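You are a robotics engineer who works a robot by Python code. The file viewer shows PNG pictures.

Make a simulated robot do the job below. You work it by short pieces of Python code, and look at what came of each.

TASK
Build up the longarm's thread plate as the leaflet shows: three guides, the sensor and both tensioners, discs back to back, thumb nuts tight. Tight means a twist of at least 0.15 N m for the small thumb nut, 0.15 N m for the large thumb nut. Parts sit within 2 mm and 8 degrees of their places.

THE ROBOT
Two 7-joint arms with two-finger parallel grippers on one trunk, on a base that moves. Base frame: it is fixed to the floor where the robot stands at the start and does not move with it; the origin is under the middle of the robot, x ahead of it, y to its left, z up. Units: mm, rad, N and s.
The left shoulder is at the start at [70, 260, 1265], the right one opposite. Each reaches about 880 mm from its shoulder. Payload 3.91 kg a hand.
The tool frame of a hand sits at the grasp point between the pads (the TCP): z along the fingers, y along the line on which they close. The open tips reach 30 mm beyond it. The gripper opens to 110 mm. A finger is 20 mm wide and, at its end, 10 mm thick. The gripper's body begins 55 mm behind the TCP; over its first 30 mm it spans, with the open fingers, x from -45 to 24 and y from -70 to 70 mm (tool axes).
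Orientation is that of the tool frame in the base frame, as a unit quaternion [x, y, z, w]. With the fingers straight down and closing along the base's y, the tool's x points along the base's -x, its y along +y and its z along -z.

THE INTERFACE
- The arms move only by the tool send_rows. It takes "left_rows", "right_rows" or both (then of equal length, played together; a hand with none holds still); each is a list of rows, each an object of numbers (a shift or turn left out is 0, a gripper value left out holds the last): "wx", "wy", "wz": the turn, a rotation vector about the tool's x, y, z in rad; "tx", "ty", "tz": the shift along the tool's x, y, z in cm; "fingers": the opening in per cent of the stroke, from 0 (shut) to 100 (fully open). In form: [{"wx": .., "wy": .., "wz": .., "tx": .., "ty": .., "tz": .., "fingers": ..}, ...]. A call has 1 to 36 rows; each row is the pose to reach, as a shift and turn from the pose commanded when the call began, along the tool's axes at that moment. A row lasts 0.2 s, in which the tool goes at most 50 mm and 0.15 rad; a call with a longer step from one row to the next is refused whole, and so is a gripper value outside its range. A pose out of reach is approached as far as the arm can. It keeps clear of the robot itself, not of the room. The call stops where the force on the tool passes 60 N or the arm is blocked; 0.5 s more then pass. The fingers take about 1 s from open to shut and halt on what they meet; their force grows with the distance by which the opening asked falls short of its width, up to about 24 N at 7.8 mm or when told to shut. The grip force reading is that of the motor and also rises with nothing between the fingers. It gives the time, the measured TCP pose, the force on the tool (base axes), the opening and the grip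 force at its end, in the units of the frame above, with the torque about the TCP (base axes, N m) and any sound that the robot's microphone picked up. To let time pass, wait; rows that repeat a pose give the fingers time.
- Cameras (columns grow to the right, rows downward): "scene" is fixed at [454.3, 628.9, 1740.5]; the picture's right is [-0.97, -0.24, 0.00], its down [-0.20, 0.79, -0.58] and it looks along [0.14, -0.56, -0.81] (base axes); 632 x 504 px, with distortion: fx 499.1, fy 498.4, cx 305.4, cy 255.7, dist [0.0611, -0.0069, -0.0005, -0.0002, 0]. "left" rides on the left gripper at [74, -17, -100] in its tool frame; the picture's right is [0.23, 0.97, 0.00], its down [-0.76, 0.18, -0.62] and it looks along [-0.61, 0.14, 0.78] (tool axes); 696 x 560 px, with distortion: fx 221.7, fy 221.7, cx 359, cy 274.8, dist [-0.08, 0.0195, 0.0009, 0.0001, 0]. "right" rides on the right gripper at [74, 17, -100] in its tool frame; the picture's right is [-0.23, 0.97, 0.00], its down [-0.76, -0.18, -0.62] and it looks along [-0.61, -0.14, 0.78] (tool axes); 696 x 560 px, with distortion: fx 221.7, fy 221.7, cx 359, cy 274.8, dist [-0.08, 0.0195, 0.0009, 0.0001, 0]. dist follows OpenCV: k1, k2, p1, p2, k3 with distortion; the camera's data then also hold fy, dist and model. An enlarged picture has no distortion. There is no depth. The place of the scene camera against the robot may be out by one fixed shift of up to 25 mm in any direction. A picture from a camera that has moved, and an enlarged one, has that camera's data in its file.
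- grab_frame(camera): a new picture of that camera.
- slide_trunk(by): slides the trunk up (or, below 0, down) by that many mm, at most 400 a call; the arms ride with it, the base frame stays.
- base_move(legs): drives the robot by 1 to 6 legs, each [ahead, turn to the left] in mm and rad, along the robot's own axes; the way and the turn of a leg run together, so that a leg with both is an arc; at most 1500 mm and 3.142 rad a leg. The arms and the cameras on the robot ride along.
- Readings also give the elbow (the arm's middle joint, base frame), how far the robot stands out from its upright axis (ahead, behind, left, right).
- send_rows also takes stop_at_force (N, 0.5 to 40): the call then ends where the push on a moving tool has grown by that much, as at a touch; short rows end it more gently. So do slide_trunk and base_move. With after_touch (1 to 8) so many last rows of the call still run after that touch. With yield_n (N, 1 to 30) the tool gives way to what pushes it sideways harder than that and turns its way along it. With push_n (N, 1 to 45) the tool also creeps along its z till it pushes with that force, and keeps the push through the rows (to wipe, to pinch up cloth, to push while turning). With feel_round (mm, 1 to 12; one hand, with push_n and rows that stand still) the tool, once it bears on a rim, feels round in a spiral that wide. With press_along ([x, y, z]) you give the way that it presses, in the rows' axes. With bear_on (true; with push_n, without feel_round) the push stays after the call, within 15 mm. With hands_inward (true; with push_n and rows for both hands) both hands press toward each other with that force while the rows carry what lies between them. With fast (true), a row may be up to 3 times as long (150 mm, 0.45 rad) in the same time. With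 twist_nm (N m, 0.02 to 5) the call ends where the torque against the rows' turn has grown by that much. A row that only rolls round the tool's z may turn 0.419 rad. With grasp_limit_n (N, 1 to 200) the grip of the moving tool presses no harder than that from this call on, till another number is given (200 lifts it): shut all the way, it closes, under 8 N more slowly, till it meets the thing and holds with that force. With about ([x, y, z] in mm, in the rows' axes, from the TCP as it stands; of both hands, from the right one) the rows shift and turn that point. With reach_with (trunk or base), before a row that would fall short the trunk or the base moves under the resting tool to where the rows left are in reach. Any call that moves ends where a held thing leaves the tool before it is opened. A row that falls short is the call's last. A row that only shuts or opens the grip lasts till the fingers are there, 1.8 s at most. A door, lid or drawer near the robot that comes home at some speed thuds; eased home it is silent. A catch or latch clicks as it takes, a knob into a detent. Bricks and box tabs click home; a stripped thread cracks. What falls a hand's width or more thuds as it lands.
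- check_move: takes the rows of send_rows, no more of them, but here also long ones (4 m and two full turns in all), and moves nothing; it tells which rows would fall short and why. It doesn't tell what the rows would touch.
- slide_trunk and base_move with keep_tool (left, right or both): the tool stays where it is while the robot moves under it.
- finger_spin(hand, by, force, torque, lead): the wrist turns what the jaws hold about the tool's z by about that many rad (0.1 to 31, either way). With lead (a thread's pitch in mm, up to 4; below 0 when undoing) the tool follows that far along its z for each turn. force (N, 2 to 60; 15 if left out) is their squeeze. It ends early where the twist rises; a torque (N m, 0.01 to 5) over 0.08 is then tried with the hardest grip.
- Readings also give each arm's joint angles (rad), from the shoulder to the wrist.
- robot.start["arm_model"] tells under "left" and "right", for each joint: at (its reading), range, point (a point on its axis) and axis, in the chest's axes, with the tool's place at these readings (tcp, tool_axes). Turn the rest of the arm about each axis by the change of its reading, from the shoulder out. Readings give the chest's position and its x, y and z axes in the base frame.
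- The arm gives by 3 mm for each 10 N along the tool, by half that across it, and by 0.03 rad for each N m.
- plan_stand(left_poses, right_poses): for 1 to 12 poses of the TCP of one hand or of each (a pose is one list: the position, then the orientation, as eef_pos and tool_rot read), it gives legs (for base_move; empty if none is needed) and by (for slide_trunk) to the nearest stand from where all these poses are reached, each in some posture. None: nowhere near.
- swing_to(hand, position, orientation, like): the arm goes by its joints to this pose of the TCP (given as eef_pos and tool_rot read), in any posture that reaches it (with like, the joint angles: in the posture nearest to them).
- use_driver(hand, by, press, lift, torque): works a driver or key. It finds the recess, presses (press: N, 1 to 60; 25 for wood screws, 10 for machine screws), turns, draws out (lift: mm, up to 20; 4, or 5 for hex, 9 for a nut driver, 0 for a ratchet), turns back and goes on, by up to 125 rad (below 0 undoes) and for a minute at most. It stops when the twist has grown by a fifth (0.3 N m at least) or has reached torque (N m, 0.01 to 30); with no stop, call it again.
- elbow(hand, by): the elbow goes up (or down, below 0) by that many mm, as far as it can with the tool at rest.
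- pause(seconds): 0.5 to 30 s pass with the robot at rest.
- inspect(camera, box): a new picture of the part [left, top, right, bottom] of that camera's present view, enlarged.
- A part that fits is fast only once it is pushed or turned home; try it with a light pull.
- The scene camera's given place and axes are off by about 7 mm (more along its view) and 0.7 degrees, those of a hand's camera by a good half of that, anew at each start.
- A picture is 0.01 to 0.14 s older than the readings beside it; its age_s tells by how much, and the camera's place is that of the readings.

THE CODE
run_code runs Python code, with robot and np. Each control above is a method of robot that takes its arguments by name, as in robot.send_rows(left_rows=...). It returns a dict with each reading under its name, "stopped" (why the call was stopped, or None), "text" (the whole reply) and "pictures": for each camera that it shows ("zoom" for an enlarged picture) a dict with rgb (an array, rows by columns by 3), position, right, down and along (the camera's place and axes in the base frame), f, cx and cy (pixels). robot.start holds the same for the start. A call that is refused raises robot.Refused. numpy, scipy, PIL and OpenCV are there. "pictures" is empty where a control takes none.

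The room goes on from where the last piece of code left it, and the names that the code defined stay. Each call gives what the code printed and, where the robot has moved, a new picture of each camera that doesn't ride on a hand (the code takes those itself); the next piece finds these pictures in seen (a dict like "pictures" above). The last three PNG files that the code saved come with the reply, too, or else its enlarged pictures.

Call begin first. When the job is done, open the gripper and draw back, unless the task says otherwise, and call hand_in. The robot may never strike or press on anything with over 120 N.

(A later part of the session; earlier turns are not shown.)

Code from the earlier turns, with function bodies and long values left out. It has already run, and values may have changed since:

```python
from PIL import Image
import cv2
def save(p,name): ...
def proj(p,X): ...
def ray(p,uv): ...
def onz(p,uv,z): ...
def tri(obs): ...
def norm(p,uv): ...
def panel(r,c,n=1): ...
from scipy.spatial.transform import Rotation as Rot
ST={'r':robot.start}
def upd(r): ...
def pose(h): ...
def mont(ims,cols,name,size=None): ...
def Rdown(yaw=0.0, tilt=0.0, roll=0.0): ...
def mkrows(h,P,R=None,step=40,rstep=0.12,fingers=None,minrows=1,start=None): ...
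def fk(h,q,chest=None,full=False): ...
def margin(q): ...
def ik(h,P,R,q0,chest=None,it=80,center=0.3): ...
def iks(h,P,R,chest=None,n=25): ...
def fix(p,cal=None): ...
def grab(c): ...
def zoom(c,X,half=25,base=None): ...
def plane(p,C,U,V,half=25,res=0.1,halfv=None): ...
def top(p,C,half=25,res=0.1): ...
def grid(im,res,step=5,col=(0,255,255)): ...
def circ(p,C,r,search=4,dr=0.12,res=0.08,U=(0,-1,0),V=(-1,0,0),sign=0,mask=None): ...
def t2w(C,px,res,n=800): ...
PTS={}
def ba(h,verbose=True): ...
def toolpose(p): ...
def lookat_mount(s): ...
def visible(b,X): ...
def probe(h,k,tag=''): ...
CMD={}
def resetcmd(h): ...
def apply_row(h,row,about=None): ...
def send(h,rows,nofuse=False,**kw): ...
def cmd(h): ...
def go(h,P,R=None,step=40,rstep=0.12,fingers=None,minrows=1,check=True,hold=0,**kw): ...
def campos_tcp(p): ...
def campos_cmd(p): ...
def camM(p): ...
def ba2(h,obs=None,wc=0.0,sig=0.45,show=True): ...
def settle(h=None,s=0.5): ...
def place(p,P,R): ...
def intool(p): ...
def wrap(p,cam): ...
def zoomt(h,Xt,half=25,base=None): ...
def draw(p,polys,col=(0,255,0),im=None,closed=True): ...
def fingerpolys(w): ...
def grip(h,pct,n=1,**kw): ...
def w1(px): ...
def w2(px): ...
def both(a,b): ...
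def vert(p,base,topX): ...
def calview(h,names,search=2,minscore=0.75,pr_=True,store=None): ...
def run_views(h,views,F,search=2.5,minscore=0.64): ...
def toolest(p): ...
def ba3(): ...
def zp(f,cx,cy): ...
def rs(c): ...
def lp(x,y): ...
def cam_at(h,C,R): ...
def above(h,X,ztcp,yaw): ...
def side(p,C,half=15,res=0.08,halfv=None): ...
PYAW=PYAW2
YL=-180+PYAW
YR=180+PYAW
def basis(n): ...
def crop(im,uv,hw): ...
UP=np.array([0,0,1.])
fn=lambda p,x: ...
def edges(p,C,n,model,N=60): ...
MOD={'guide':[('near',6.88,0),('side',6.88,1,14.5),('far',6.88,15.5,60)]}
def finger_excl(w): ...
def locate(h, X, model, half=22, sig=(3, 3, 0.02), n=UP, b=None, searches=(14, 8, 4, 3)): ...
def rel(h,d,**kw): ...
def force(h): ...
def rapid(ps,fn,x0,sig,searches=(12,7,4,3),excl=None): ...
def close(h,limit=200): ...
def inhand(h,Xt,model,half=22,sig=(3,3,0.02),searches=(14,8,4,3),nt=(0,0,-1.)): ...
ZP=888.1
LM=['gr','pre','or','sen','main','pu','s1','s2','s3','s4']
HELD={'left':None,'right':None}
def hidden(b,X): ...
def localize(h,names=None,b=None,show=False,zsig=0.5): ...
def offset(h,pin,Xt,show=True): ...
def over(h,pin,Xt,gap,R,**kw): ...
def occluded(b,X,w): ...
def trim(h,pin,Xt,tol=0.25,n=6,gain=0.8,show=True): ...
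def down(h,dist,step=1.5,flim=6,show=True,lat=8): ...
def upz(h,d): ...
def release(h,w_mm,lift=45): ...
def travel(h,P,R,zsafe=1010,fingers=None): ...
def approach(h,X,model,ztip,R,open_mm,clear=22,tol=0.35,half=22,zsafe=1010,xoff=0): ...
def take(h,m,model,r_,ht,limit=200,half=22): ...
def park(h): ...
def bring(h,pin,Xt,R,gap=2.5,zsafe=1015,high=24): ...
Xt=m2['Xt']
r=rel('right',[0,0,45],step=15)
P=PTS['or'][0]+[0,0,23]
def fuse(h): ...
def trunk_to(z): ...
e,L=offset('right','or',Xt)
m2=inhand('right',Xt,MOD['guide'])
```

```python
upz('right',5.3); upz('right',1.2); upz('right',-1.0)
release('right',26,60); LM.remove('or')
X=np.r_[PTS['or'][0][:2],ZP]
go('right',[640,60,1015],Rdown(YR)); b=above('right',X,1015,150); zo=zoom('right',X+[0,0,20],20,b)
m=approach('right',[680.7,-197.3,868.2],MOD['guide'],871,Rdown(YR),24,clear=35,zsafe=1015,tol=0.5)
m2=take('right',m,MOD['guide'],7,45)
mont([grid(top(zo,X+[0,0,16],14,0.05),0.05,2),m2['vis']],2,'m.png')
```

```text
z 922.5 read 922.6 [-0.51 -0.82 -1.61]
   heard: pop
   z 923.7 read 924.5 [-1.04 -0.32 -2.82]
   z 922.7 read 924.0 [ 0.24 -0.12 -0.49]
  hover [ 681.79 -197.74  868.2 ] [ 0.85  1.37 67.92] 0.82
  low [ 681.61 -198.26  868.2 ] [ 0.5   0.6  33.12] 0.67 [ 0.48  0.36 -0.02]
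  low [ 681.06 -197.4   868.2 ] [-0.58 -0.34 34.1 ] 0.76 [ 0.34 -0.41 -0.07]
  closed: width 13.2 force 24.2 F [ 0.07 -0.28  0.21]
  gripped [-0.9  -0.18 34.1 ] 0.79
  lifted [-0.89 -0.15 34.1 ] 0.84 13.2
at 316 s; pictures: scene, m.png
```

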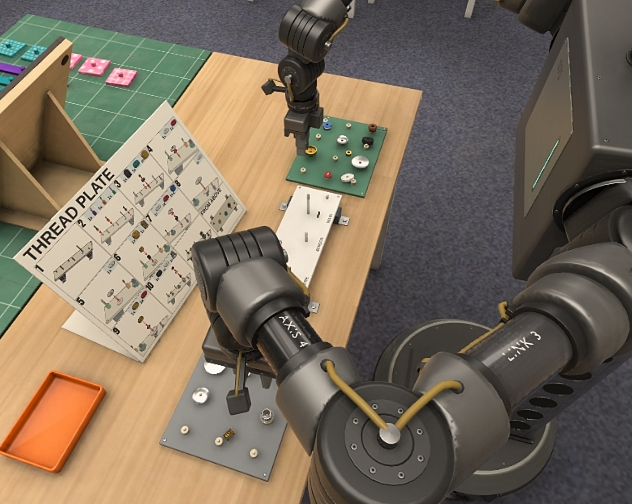

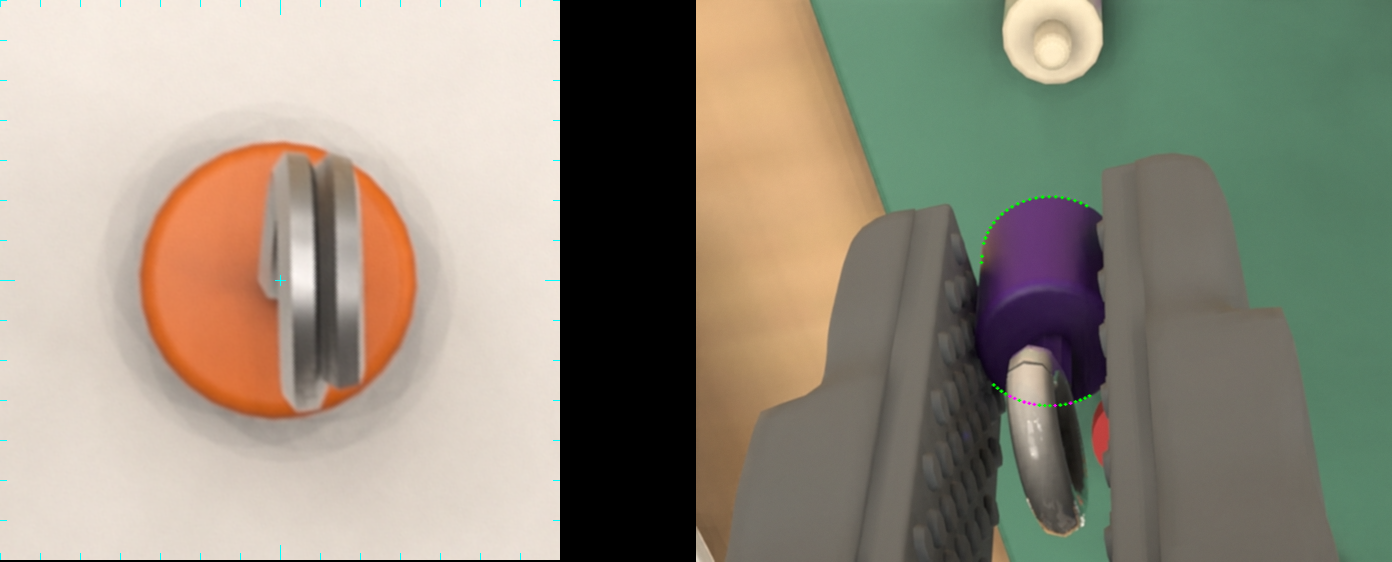

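```python
Xt=m2['Xt']; e,L=bring('right','pu',Xt,Rdown(YR)); print(ST['r']['right_joint angles'],ST['r']['chest position'])
if np.hypot(e[0],e[1])<0.6 and abs(e[2]+2.5)<1.5:
    o=down('right',-e[2]+15,flim=8)
e,L=offset('right','pu',Xt); m2=inhand('right',Xt,MOD['guide']); print(m2['Xt'])
Image.fromarray(m2['vis']).save('m.png')
```

```text
loc ['main', 'pu', 's1'] shift [ 0.14 -0.87 -1.01 -0.2   0.02 -0.1 ] res [0.72 0.54 0.88]
  pin top - part bottom [  0.89  -0.58 -25.45]
  trim [-0.79 -0.08 -1.69] ['sen', 'main', 's1']
  trim [ 0.17 -0.14 -1.57] ['sen', 'main', 's1']
[1.716, 0.19, -2.101, 1.803, -1.051, 0.024, 0.075] [119.3, 0.8, 1278.6]
   z 932.5 read 932.8 [-0.13  0.06 -0.24] 13.2
   z 931.2 read 932.1 [-0.25 -0.15 -0.24] 13.2
   z 929.8 read 929.3 [0.1  0.02 0.05] 13.2
   z 928.4 read 929.0 [-0.05 -0.36 -0.02] 13.2
   z 927.0 read 926.9 [-0.57 -0.08  0.02] 13.2
   z 925.6 read 925.9 [-0.36  0.16  0.1 ] 13.2
   z 924.2 read 924.4 [ 0.11  0.17 -0.28] 13.2
   z 922.9 read 921.8 [-0.31  0.31  0.31] 13.2
   z 921.5 read 921.7 [-0.85 -0.31 -0.14] 13.2
   heard: snap
   z 920.1 read 920.8 [-1.48  1.8   2.49] 13.2
   z 918.7 read 920.8 [-1.47  1.3   5.14] 13.2
   z 917.3 read 920.8 [-1.46  1.21  9.71] 13.2
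  loc ['s1'] shift [-0.13 -0.26 -0.01 -0.03  0.02  0.  ] res [0.08]
  pin top - part bottom [ 0.73 -0.35 11.62]
[-0.87 -0.13 34.1 ]
at 333 s; pictures: scene, m.png
```

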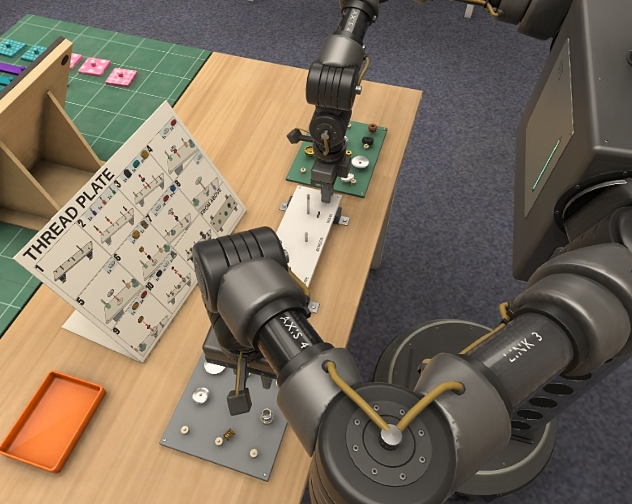

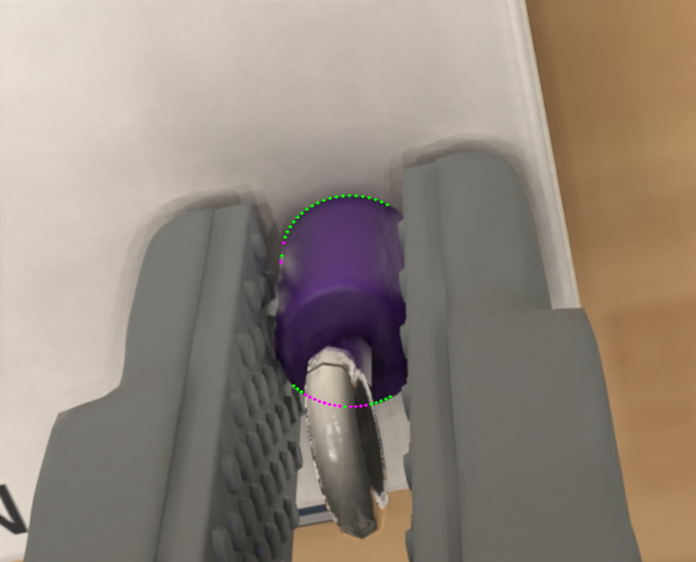

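```python
upz('right',2.8)
release('right',26,60); LM.remove('pu')
X=np.r_[PTS['pu'][0][:2],ZP]
b=above('right',X,1015,150); zp_=zoom('right',X+[0,0,20],20,b)
X2=np.r_[PTS['or'][0][:2],ZP]
m=approach('right',X2,MOD['guide'],ZP+4,Rdown(YR),24,clear=35,zsafe=1015,tol=0.4)
mont([grid(top(zp_,X+[0,0,16],14,0.05),0.05,2),m['vis']],2,'m.png')
```

```text
z 920.1 read 920.7 [-1.44  2.26  2.48]
  hover [662.03  72.1  888.1 ] [ 0.07 -0.32 68.96] 0.89
  low [662.72  71.87 888.1 ] [ 0.28  0.78 34.16] 0.76 [ 0.24 -0.18  0.09]
  low [662.58  72.29 888.1 ] [-0.3   0.04 34.06] 0.8 [0.1  0.18 0.4 ]
at 346 s; pictures: scene, m.png
```

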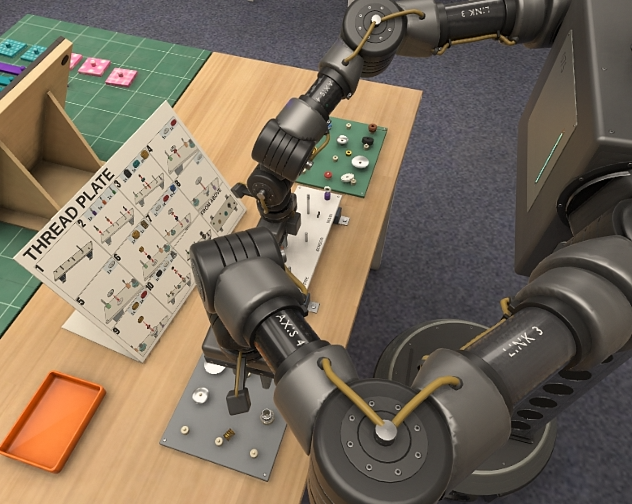

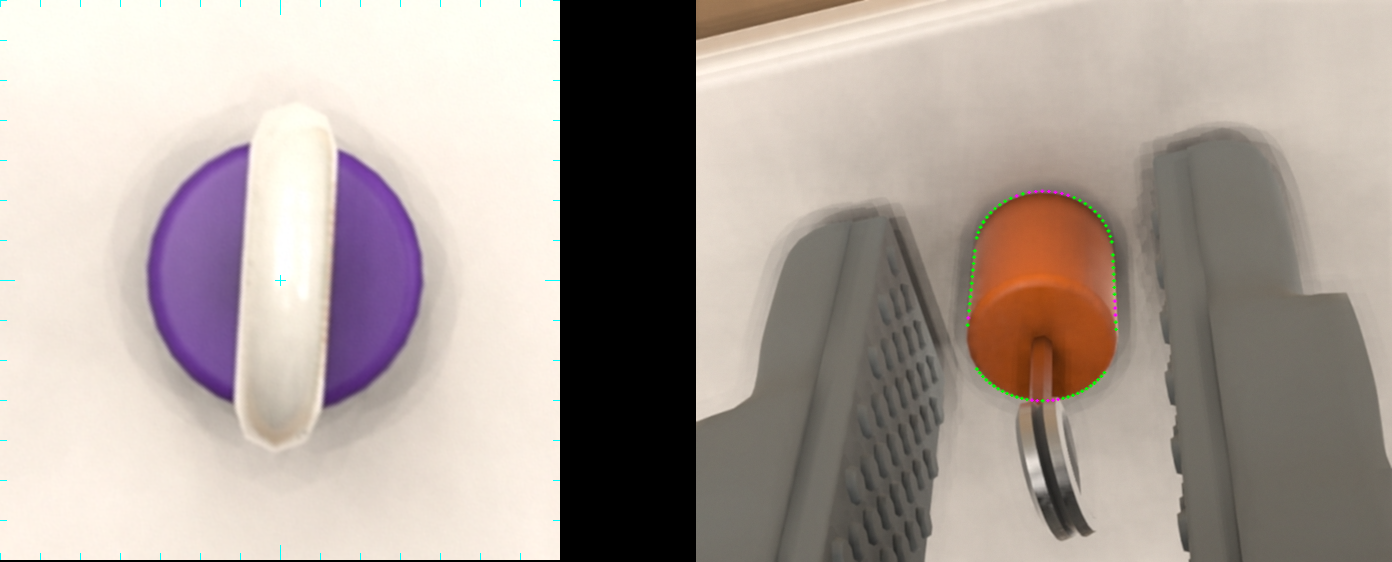

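```python
close('right'); print([l for l in ST['r']['text'].split('\n') if 'heard' in l])
P,R=cmd('right'); go('right',P,Rdown(YR-2),check=False,hold=2); print(force('right'))
o=down('right',6,step=1,flim=9)
Image.new('RGB',(8,8)).save('m.png')
```

```text
closed: width 13.2 force 24.1 F [-0.16 -0.07  0.14]
[]
[ 0.59 -0.04 -0.34]
   heard: snap
   z 921.2 read 921.3 [-0.22 -0.83  1.69] 13.2
   z 920.2 read 921.3 [ 0.59 -1.1   4.94] 13.2
   z 919.2 read 921.4 [ 1.8  -0.64  7.77] 13.2
   z 918.2 read 921.3 [-0.09 -1.25  9.24] 13.2
at 352 s; pictures: scene, m.png
```

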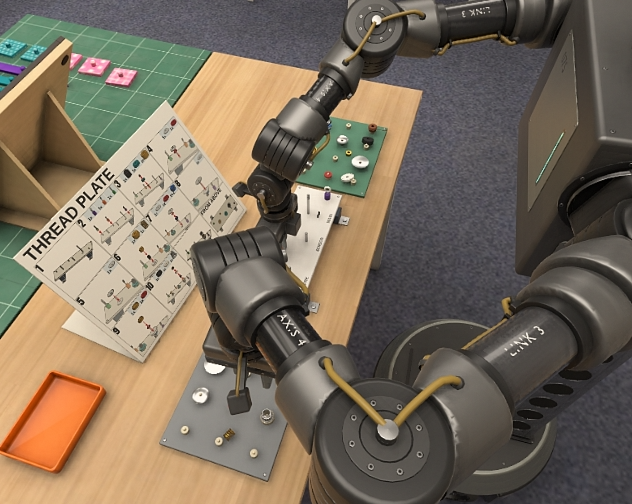

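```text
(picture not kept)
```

```python
upz('right',2.5); release('right',26,60)
def tilemap(h,C,hx,hy,res=0.2,tile=45):
    b=grab(h); C=np.array(C,float); n=int(2*hy/res); m_=int(2*hx/res); out=np.zeros((m_,n,3),np.float32); wt=np.zeros((m_,n),np.float32)
    for dx in np.linspace(-hx+tile*.6,hx-tile*.6,int(np.ceil(2*hx/tile/1.3))):
        for dy in np.linspace(-hy+tile*.6,hy-tile*.6,int(np.ceil(2*hy/tile/1.3))):
            z=zoom(h,C+[dx,dy,0],tile,b); H_,W_=z['rgb'].shape[:2]
            mk=np.minimum(np.minimum(np.arange(W_),np.arange(W_)[::-1])[None,:],np.minimum(np.arange(H_),np.arange(H_)[::-1])[:,None]).astype(np.float32)
            a=plane(z,C,[0,-1,0],[-1,0,0],hy,res,hx); w=plane(dict(z,rgb=mk),C,[0,-1,0],[-1,0,0],hy,res,hx).clip(0)[:m_,:n]**2
            out+=a[:m_,:n]*w[...,None]; wt+=w
    im=(out/np.maximum(wt,1e-3)[...,None]).clip(0,255).astype(np.uint8)
    for y in range(int((C[1]-hy)//20+1)*20,int(C[1]+hy),20):
        u=int((C[1]+hy-y)/res); cv2.line(im,(u,0),(u,10),(255,255,0),1); cv2.putText(im,str(y),(u-15,24),0,0.4,(255,255,0))
    for x in range(int((C[0]-hx)//20+1)*20,int(C[0]+hx),20):
        v=int((C[0]+hx-x)/res); cv2.line(im,(0,v),(10,v),(255,255,0),1); cv2.putText(im,str(x),(12,v+4),0,0.4,(255,255,0))
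    return im,b
travel('right',[590,-240,1030],Rdown(90),zsafe=1020,fingers=100); settle()
im,bG=tilemap('right',[610,-290,870],100,120); Image.fromarray(im).save('m.png'); print(bG['position'])
```

```text
z 920.7 read 921.3 [-0.26 -1.1   3.09]
[ 570.27 -315.29 1127.67]
at 360 s; pictures: scene, m.png
```

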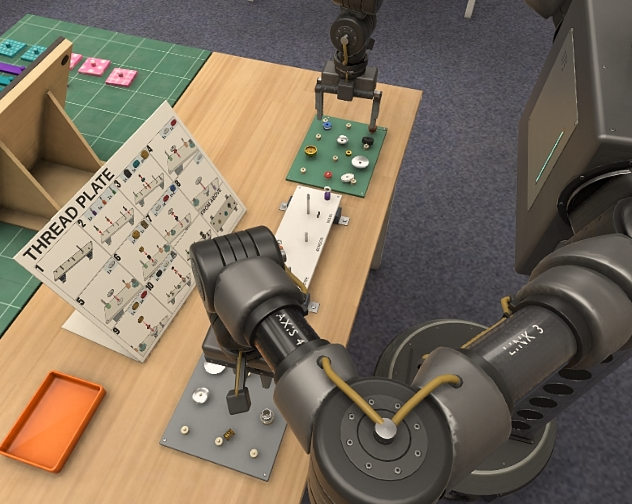

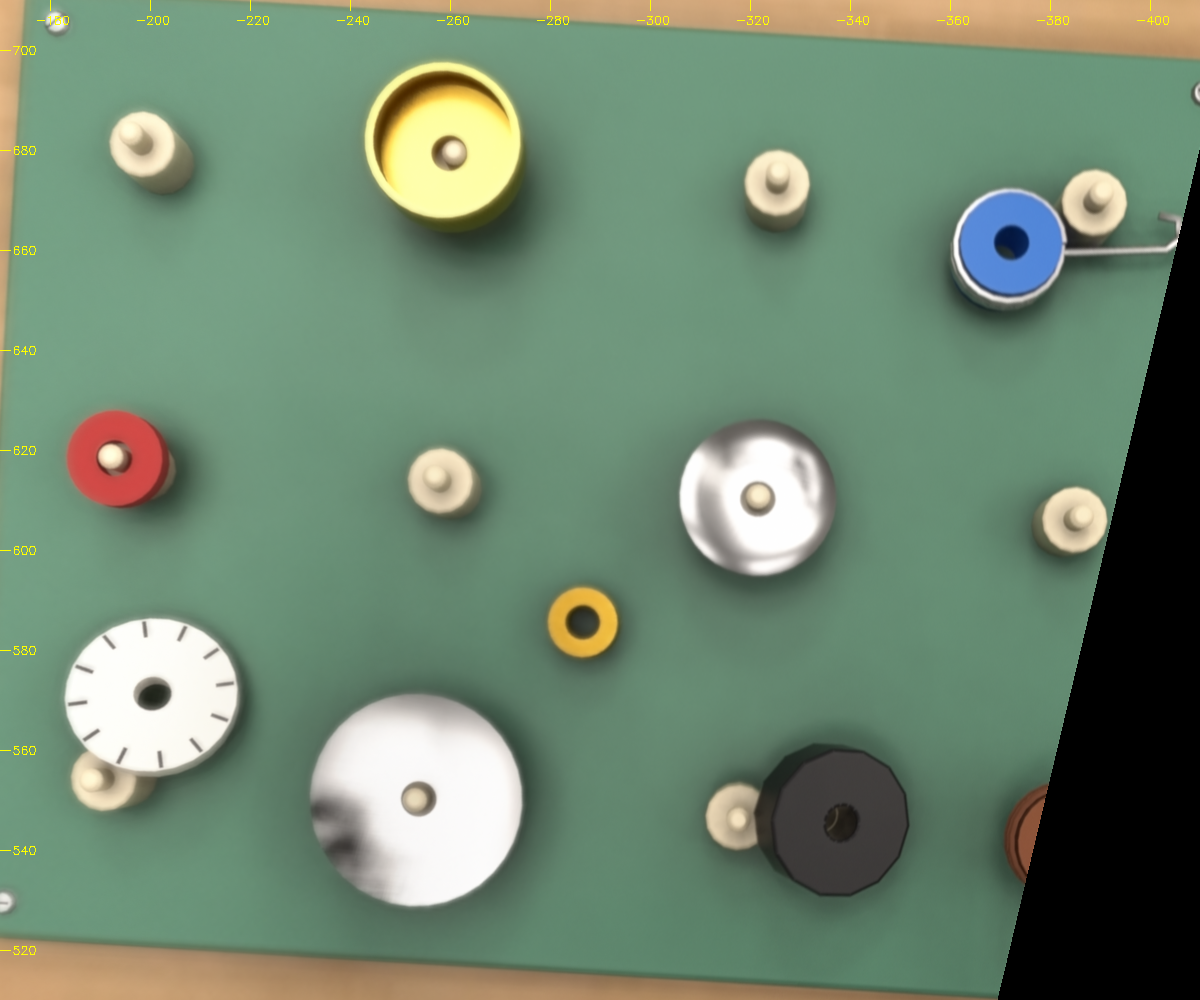

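```python
ZT=858.0
MOD['spacer']=[('all',7.02,8),('all',3.35,8),('near',7.02,0,60)]
X=np.r_[PTS['spacer'][0][:2],ZT+0.1]
m=approach('right',X,MOD['spacer'],ZT+1.8,Rdown(135),22,clear=25,tol=0.5,zsafe=980)
m2=take('right',m,MOD['spacer'],7,8,limit=15)
mont([m['vis'],m2['vis']],2,'m.png')
```

```text
hover [ 585.3  -285.57  858.1 ] [-0.74  0.38 55.68] 0.81
  low [ 585.2  -285.75  858.1 ] [ 0.34 -0.01 31.56] 0.62 [ 0.06 -0.03  0.13]
  closed: width 13.3 force 14.0 F [-0.3   0.49  0.66]
  gripped [ 0.07  0.07 31.56] 0.54
  lifted [ 0.04  0.08 31.56] 0.56 13.3
at 370 s; pictures: scene, m.png
```

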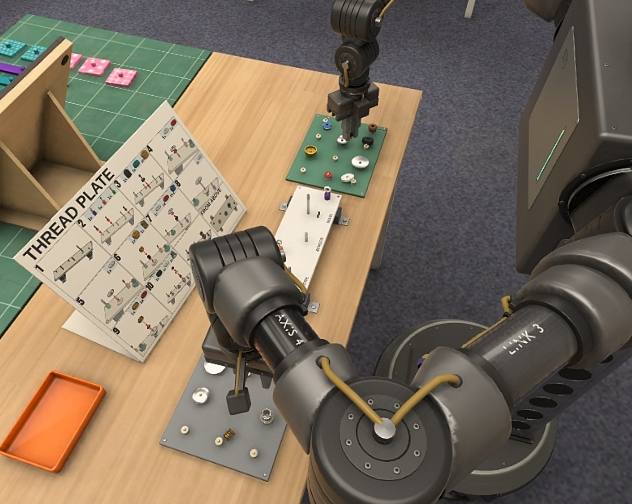

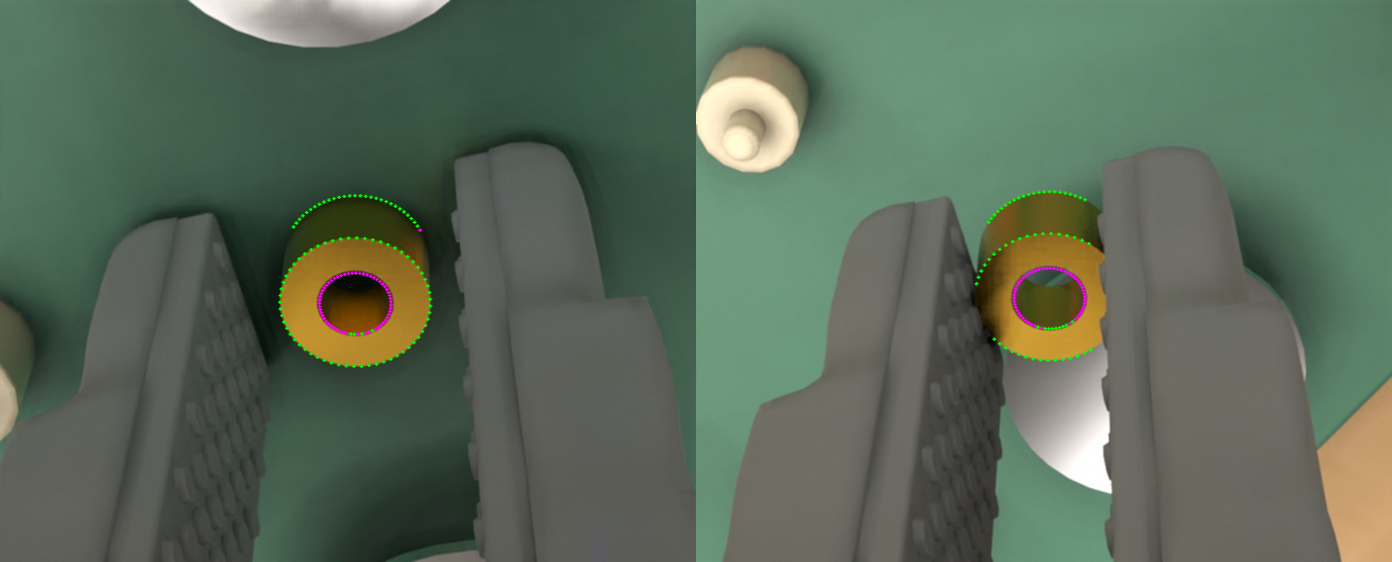

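```python
MOD['spacer']=[('all',7.02,8),('all',3.5,8),('near',7.02,0,60)]
m2=inhand('right',m2['Xt'],MOD['spacer']); Xt=m2['Xt']; print(Xt,m2['g'])
e,L=bring('right','sen',Xt,Rdown(90+PYAW)); print(ST['r']['right_joint angles'],ST['r']['chest position'])
if np.hypot(e[0],e[1])<0.6 and abs(e[2]+2.5)<1.5:
    o=down('right',-e[2]+4.5,flim=3)
    if o[-1][1][2]<3: o=down('right',27,step=3,flim=2.5)
e,L=offset('right','sen',Xt); m2=inhand('right',Xt,MOD['spacer']); print(m2['Xt'])
Image.fromarray(m2['vis']).save('m.png')
```

```text
[ 0.06  0.06 31.56] 1.0
  loc ['sen', 'main'] shift [-0.07 -0.27 -0.16 -0.03 -0.01 -0.08] res [0.32 0.29]
  pin top - part bottom [  0.33   0.02 -24.25]
  trim [ 0.45 -0.24 -2.21] ['main']
  trim [-0.21  0.3  -1.89] ['main']
  trim [-0.19  0.24 -1.89] ['main']
  trim [-0.23  0.26 -1.85] ['main']
  trim [-0.16 -0.87 -2.94] ['main']
  trim [-0.25  0.36 -2.47] ['main']
[1.635, -0.12, -1.974, 1.433, -1.169, 0.115, 1.63] [121.4, 0.3, 1292.9]
   z 948.8 read 949.4 [-0.14  0.33 -0.15] 13.3
   z 947.4 read 948.1 [-0.49  0.26 -0.31] 13.3
   z 946.0 read 946.2 [-0.22  0.17 -0.09] 13.3
   z 944.6 read 946.5 [ 0.21 -0.06  0.06] 13.3
   z 943.2 read 944.2 [-0.15  0.19 -0.15] 13.3
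   z 940.2 read 941.7 [0.13 0.13 0.15] 13.3
   z 937.2 read 937.4 [-0.08 -0.08  0.17] 13.3
   z 934.2 read 935.4 [ 0.1   0.46 -0.41] 13.3
   z 931.2 read 930.5 [ 0.   0.  -0.4] 13.3
   z 928.2 read 928.2 [-0.04  0.   -0.27] 13.3
   z 925.2 read 925.8 [-0.18  0.33 -0.21] 13.3
   z 922.2 read 922.5 [ 0.14 -0.1   0.09] 13.3
   z 919.2 read 920.1 [ 0.12 -0.09 -0.15] 13.3
   z 916.2 read 918.5 [ 0.13 -0.51  4.65] 13.3
  loc ['main'] shift [ 0.76 -0.26  0.33 -0.02 -0.07 -0.01] res [0.21]
  pin top - part bottom [-0.38 -0.38 29.17]
[ 0.02  0.06 31.56]
at 394 s; pictures: scene, m.png
```

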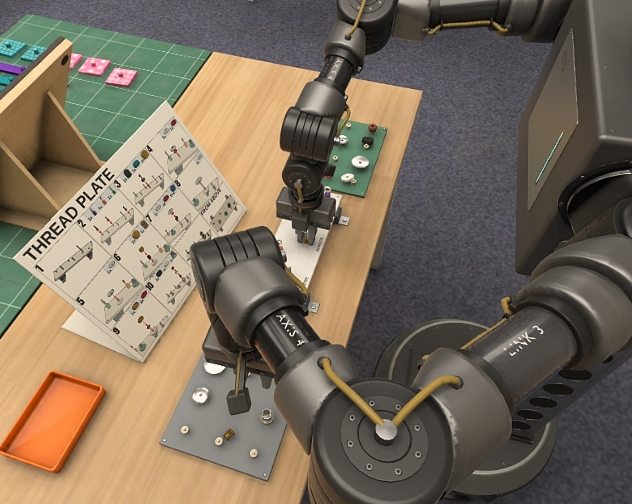

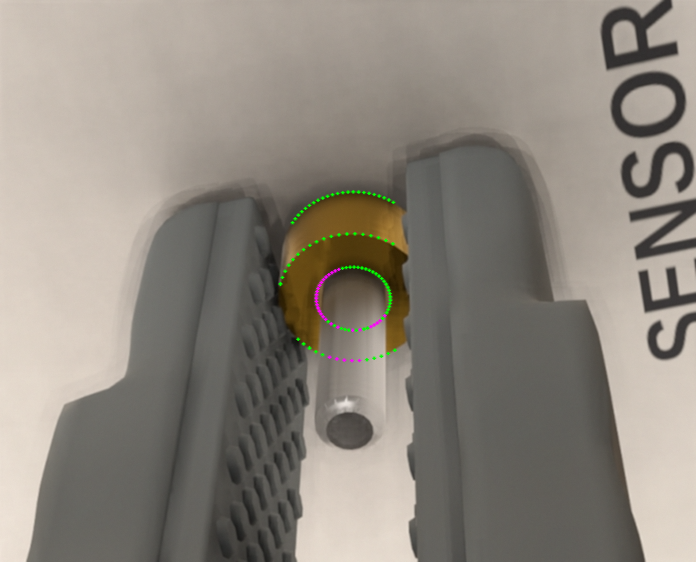

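```python
upz('right',1.8); release('right',22,60); park('right'); trunk_to(1340)
travel('left',[660,310,1040],Rdown(-90),zsafe=1020,fingers=100); settle()
im,bL=tilemap('left',[650,365,870],100,125); Image.fromarray(im).save('m.png'); print(bL['position'])
```

```text
z 918.0 read 918.5 [-0.29 -0.75  3.1 ]
trunk [121.2, 0.3, 1341.4] [599.4, 400.1, 1052.6] [590.3, -350.5, 1049.4] [1.728, 0.962, -1.902, 1.861, -1.353, 0.031, 0.883] [1.857, 0.84, -2.124, 1.976, -1.189, 0.047, 1.089] [433.2, 553.5, 1369.6]
[ 644.79  378.54 1135.93]
at 404 s; pictures: scene, m.png
```

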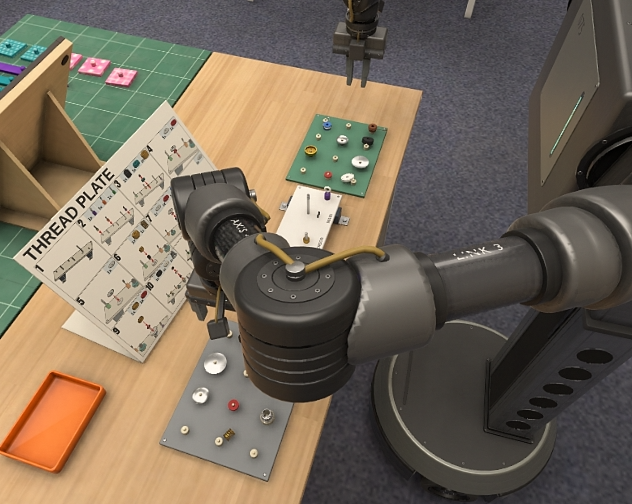

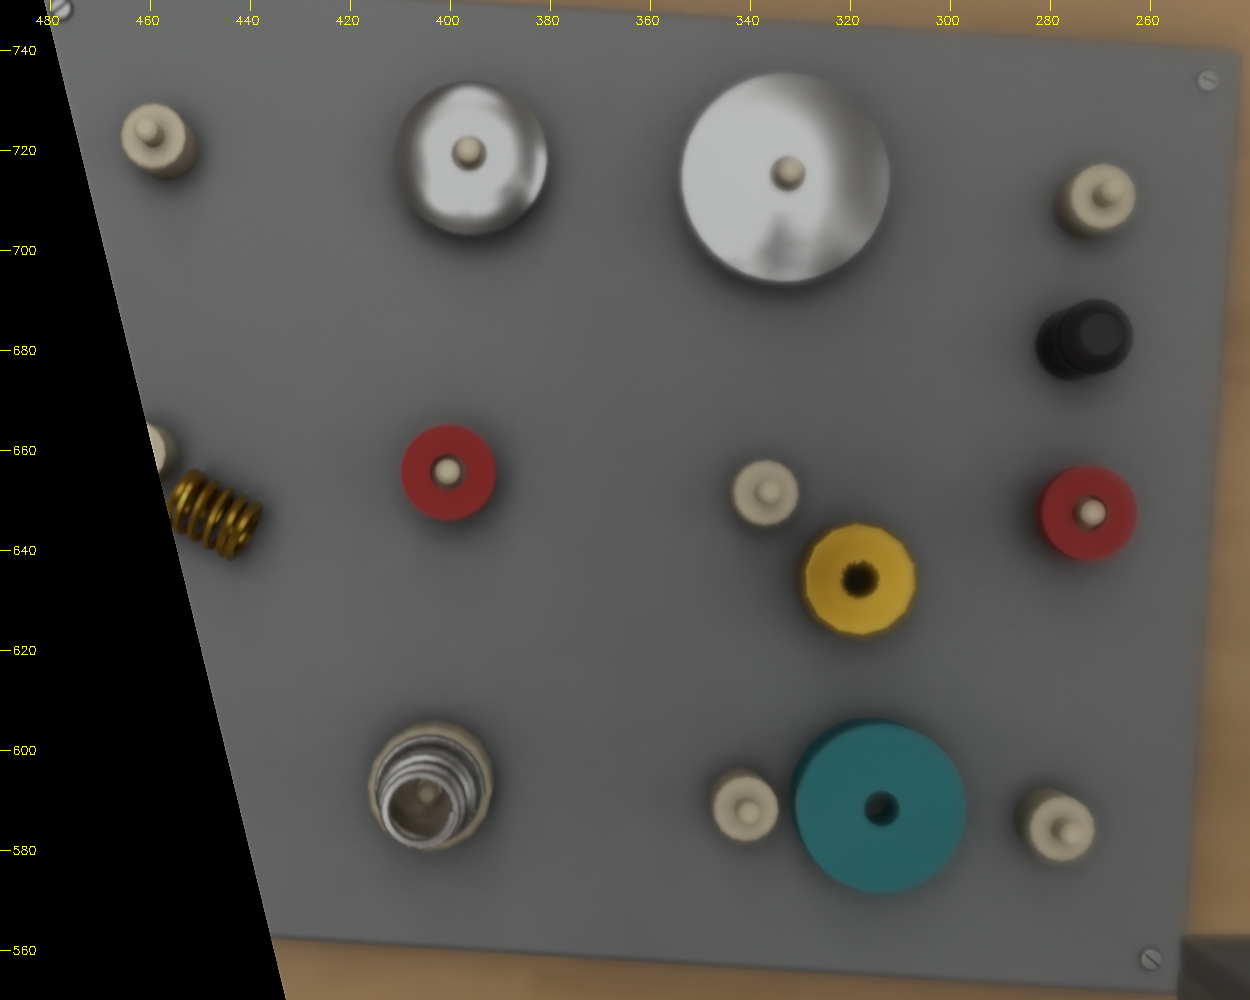

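```python
MOD['teal']=[('all',16.97,10),('all',3.5,10),('near',16.97,0,50)]
X=np.r_[PTS['teal'][0][:2],857.9]
m=approach('left',X,MOD['teal'],859.0,Rdown(-100),41,clear=25,tol=0.5,zsafe=980,half=28)
m2=take('left',m,MOD['teal'],17,10,limit=15,half=28)
m3=inhand('left',m2['Xt'],MOD['teal'],half=28,sig=(3,3,1.0)); print(m3['Xt'],m3['g'])
mont([m['vis'],m3['vis']],2,'m.png')
```

```text
hover [587.07 312.8  857.9 ] [-0.25  0.63 56.63] 0.99
  low [586.76 313.35 857.9 ] [ 0.1  -0.2  30.67] 0.94 [-0.1   0.16 -0.24]
  closed: width 32.7 force 14.3 F [ 0.14 -0.08 -0.27]
  gripped [-0.07 -0.18 30.68] 0.97
  lifted [ 0.14 -0.23 30.68] 0.81 32.1
[-0.27 -0.12 31.48] 0.98
at 414 s; pictures: scene, m.png
```

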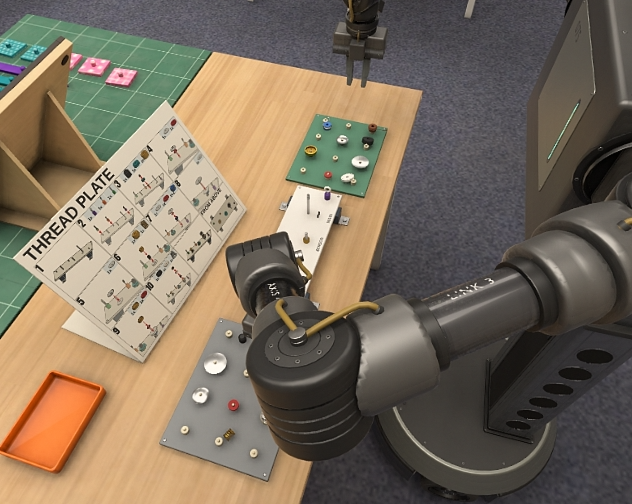

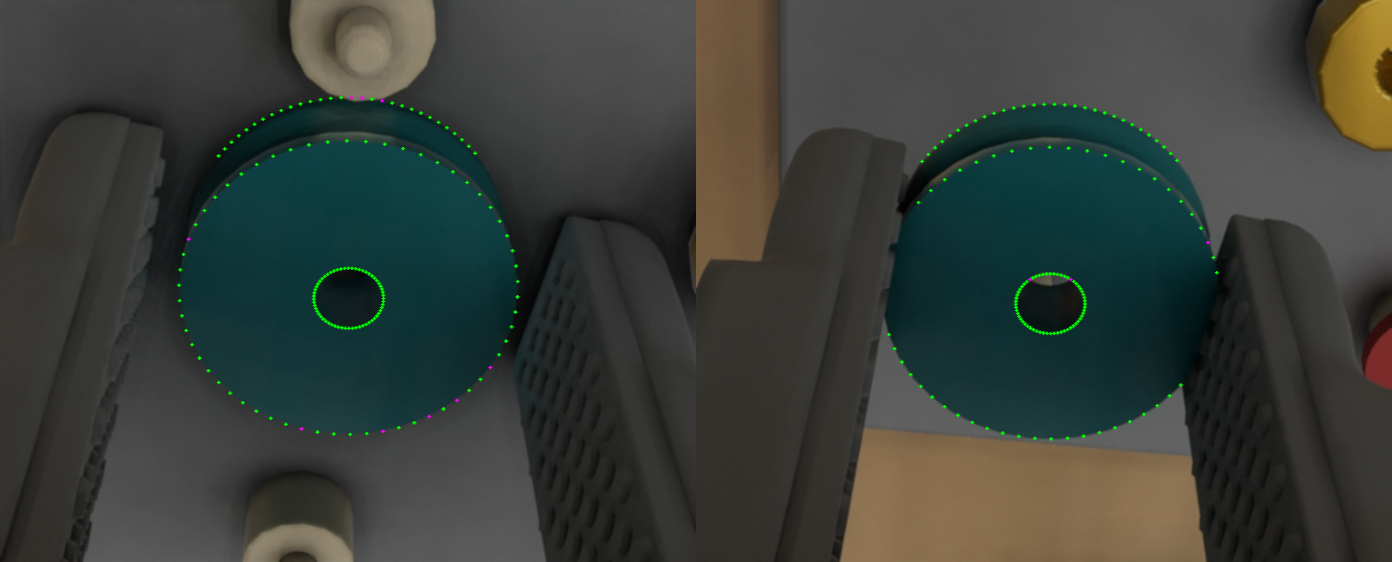

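```python
def inhand5(h,Xt,model,half=22,sig=(3,3,0.6,0.1,0.1),searches=(14,8,4,3,3),t0=(0,0)):
    b=grab(h); hs=[m[2] for m in model]; z=intool(zoomt(h,np.array(Xt)+np.array([0,0,-np.mean(hs)]),half,b))
    x,g,vis=rapid(z,lambda p,x: edges(p,x[:3],[x[3],x[4],-1],model),np.r_[Xt,t0],sig,searches,excl=finger_excl(ST['r'][h+'_grip_width']))
    n=np.array([x[3],x[4],-1]); print('  in hand',x[:3],'tilt deg',np.degrees(np.arctan(x[3:5])),g)
    return dict(Xt=x[:3],n=n/np.linalg.norm(n),g=g[0],vis=vis[0],z=z,b=b)
def trim(h,pin,Xt,tol=0.42,n=5,gain=0.8,show=True):
    for i in range(n):
        e,L=offset(h,pin,Xt,show=False)
        if show: print('  trim',e,L['used'])
        if np.hypot(e[0],e[1])<tol or i==n-1: break
        rel(h,[gain*e[0],gain*e[1],0]); settle()
    return e,L
def bring(h,pin,Xt,R,gap=2.5,zsafe=1015,high=24,tol=0.42):
    P=PTS[pin][0]+[0,0,high]-R.apply(Xt)
    travel(h,P,R,zsafe=max(zsafe,P[2])); settle()
    e,L=offset(h,pin,Xt)
    c=robot.check_move(**{h+'_rows':mkrows(h,cmd(h)[0]-[0,0,high+PTS[pin][0][2]-ZP+3])})['text']
    if 'short' in c: print('  REACH:',c)
    rel(h,[e[0],e[1],e[2]+gap],step=8); settle()
    return trim(h,pin,Xt,tol=tol)
m3=inhand5('left',m3['Xt'],MOD['teal'],half=28); Xt=m3['Xt']
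e,L=bring('left','sen',Xt,Rdown(-90+PYAW),high=36); print(ST['r']['left_joint angles'],ST['r']['chest position'])
m3=inhand5('left',Xt,MOD['teal'],half=28)
if np.hypot(e[0],e[1])<0.6 and abs(e[2]+2.5)<1.5 and np.linalg.norm(m3['Xt']-Xt)<0.6:
    o=down('left',-e[2]+4.5,flim=3)
    if o[-1][1][2]<3: o=down('left',20,step=2.5,flim=2.5)
e,L=offset('left','sen',Xt); m2=inhand5('left',Xt,MOD['teal'],half=28)
Image.fromarray(m2['vis']).save('m.png')
```

```text
in hand [-0.42 -0.1  31.66] tilt deg [0.42 0.02] [0.99]
  loc ['pre'] shift [-0.65  0.36 -0.02  0.06  0.1   0.02] res [0.24]
  pin top - part bottom [ -0.17  -0.1  -36.4 ]
  trim [-0.66 -0.16 -3.36] ['pre']
  trim [ 0.02  0.34 -3.19] ['pre']
[1.541, 0.016, -1.997, 1.508, -1.14, -0.007, 1.44] [121.2, 0.3, 1340.4]
  in hand [-0.47 -0.08 31.81] tilt deg [ 0.37 -0.17] [0.77]
   z 949.5 read 950.1 [-0.03  0.15 -0.4 ] 32.1
   z 948.2 read 949.7 [-0.28 -0.23 -0.27] 32.1
   z 946.9 read 948.2 [-0.1   0.12  0.02] 32.1
   z 945.6 read 946.9 [ 0.12 -0.02 -0.24] 32.1
   z 944.4 read 946.0 [0.09 0.11 0.31] 32.1
   z 943.1 read 943.5 [ 0.1   0.09 -0.04] 32.1
   z 940.6 read 942.5 [-0.61  0.03  0.28] 32.1
   z 938.1 read 939.5 [-0.6   0.33  0.24] 32.1
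   z 935.6 read 935.3 [ 0.34  0.11 -0.22] 32.1
   z 933.1 read 933.2 [ 0.17  0.7  -0.16] 32.1
   z 930.6 read 931.9 [-0.29  0.72 -0.01] 32.1
   z 928.1 read 929.1 [-0.21  0.04 -0.15] 32.1
   z 925.6 read 927.3 [ 0.11 -0.02  2.61] 32.1
  loc ['pre', 'sen'] shift [-0.01 -0.06  0.49 -0.08 -0.02  0.2 ] res [0.56 1.36]
  pin top - part bottom [-0.52  0.6  21.08]
  in hand [-0.49 -0.11 31.85] tilt deg [ 0.47 -0.15] [0.76]
at 433 s; pictures: scene, m.png
```

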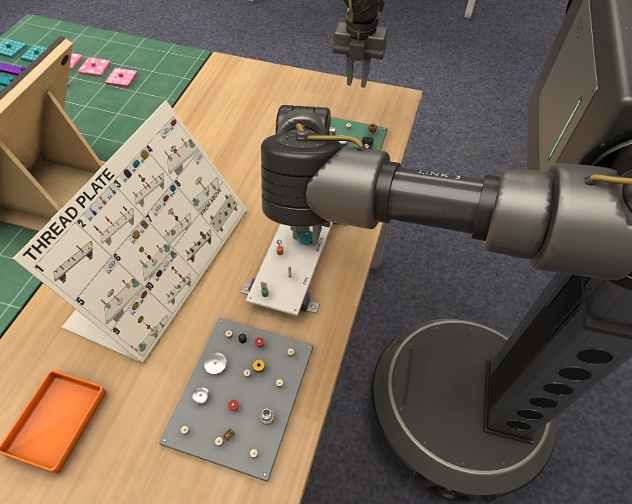

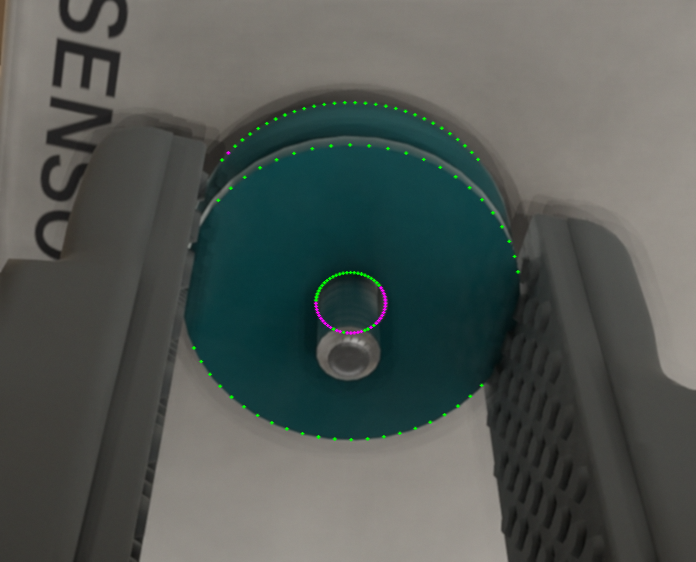

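```python
release('left',42,60)
travel('left',[690,205,980],Rdown(-90),zsafe=1000,fingers=100); settle(); b1=grab('left'); X=np.array([681,273.5,858]); z1=zoom('left',X+[0,0,8],18,b1)
go('left',[681,273.5,940],Rdown(YL),fingers=26/1.1); settle(); b2=grab('left'); z2=zoom('left',X+[0,0,8],18,b2)
fn=lambda p,x: edges(p,[x[0],x[1],857.9],UP,[('near',x[2],0),('side',x[2],1,x[3]-1),('far',x[2],x[3],60),('all',x[5],x[4])])
x,g,vis=rapid([z1,z2],fn,[681,273.5,7.2,13,17,4.3],[3,3,1,3,3,1],(16,10,6,4,3)); print(x,g)
mont([np.clip(v.astype(float)*1.8,0,255).astype(np.uint8) for v in vis],2,'m.png')
```

```text
[681.62 272.03   7.49  11.76  18.82   4.16] [0.95 0.53]
at 444 s; pictures: scene, m.png
```

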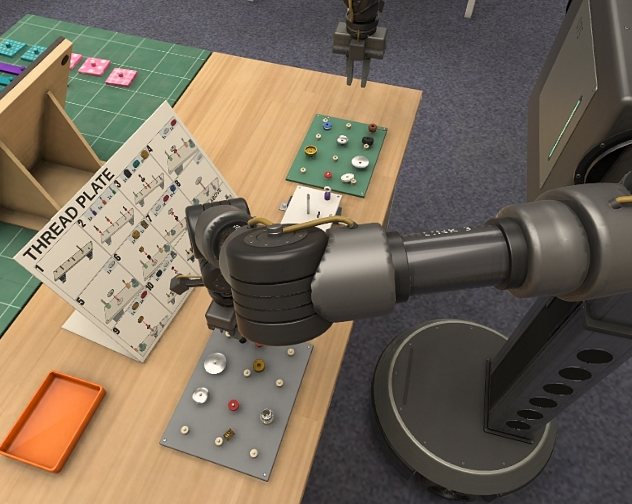

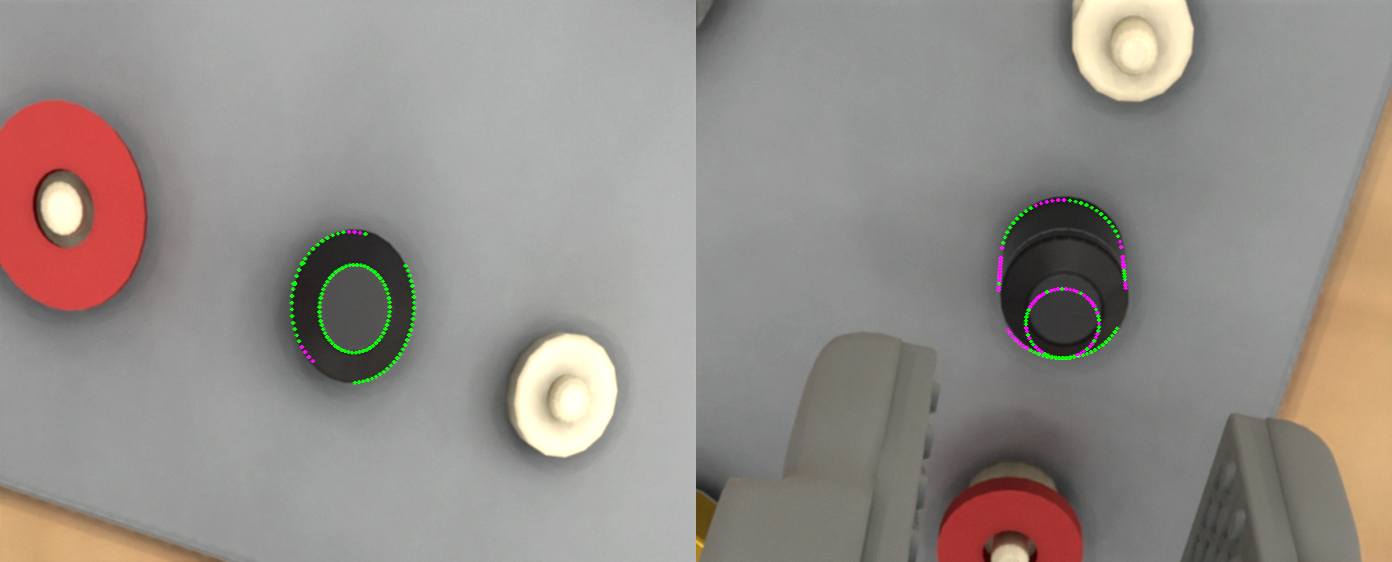

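```python
x,g,vis=rapid([z1,z2],fn,[681.6,272,7.5,12,15.3,4.2],[3,3,1,3,3,1],(5,4,3,3)); print(x,g)
MOD['cap']=[('near',x[2],0),('side',x[2],1,x[3]-1),('far',x[2],x[3],60),('all',x[5],x[4])]
X=np.array([x[0],x[1],857.9])
m=approach('left',X,MOD['cap'],860.0,Rdown(YL),23,clear=25,tol=0.5,zsafe=930)
m2=take('left',m,MOD['cap'],7.5,16)
m3=inhand5('left',m2['Xt'],MOD['cap'])
mont([np.clip(v.astype(float)*1.8,0,255).astype(np.uint8) for v in [m['vis'],m3['vis']]],2,'m.png')
```

```text
[681.69 271.86   7.55  11.54  14.85   4.2 ] [0.75 0.81]
  hover [681.4  271.37 857.9 ] [-0.98 -0.28 56.95] 0.88
  low [682.23 271.49 857.9 ] [ 0.59  0.17 32.42] 0.94 [-0.31 -0.25  0.42]
  closed: width 14.1 force 24.3 F [-0.23  0.25  0.26]
  gripped [ 0.77 -0.05 32.42] 0.63
  lifted [ 0.2   0.04 32.42] 0.75 14.1
  in hand [ 0.14  0.07 32.3 ] tilt deg [ 0.91 -0.16] [0.81]
at 453 s; pictures: scene, m.png
```

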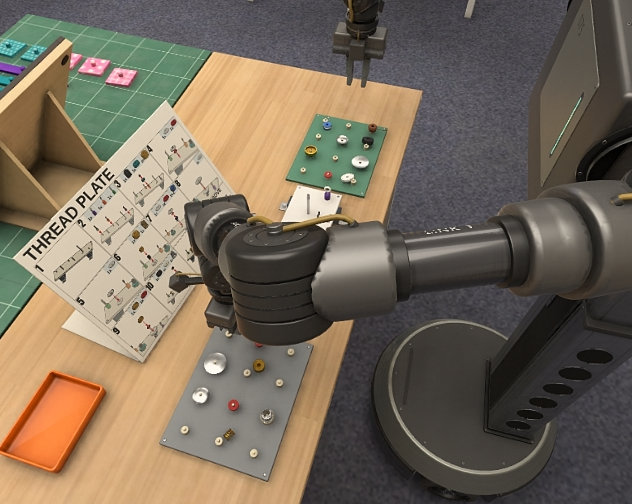

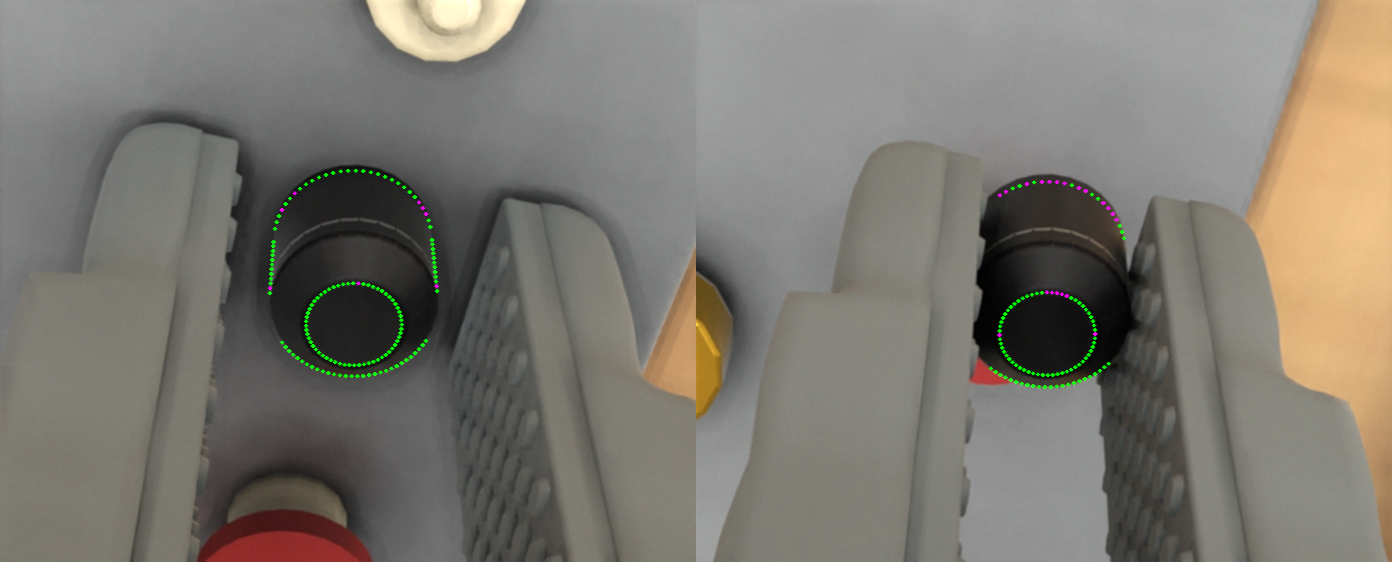

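```python
z=m3['z']
fn2=lambda p,x: edges(p,[x[0],x[1],32.3],[0,0,-1],[('near',7.52,0),('side',7.52,1,x[2]-1),('far',7.52,x[2],50),('all',4.2,x[3])])
x,g,vis=rapid(z,fn2,[0.8,0.05,12.7,16],[3,3,3,3],(4,3,3),excl=finger_excl(14.1)); print(x,g)
MOD['cap']=[('near',7.52,0),('side',7.52,1,x[2]-1),('far',7.52,x[2],50),('all',4.2,x[3])]
Xt=np.array([x[0],x[1],32.3]); HELD['left']=(Xt,7.5,16)
e,L=bring('left','sen',Xt,Rdown(-90+PYAW),high=24); print(ST['r']['left_joint angles'],ST['r']['chest position'])
m3=inhand('left',Xt,MOD['cap'],searches=(4,3)); print(m3['Xt'])
mont([np.clip(v.astype(float)*1.8,0,255).astype(np.uint8) for v in [vis[0],m3['vis']]],2,'m.png')
```

```text
[ 0.91 -0.15 12.62 16.34] [0.83]
  loc ['pre'] shift [-0.07 -0.72 -0.1  -0.11  0.01 -0.01] res [0.23]
  pin top - part bottom [  0.17   0.89 -24.51]
  trim [-0.48 -0.8  -1.67] ['pre']
  trim [-0.54 -0.81 -1.72] ['pre']
  trim [-0.18  0.42 -0.91] ['pre']
  trim [-0.22  0.41 -0.84] ['pre']
  trim [ 0.96 -0.06 -1.11] ['pre']
[1.497, 0.017, -1.965, 1.475, -1.168, -0.033, 1.403] [120.9, 0.1, 1349.2]
[ 0.92 -0.1  32.3 ]
at 464 s; pictures: scene, m.png
```

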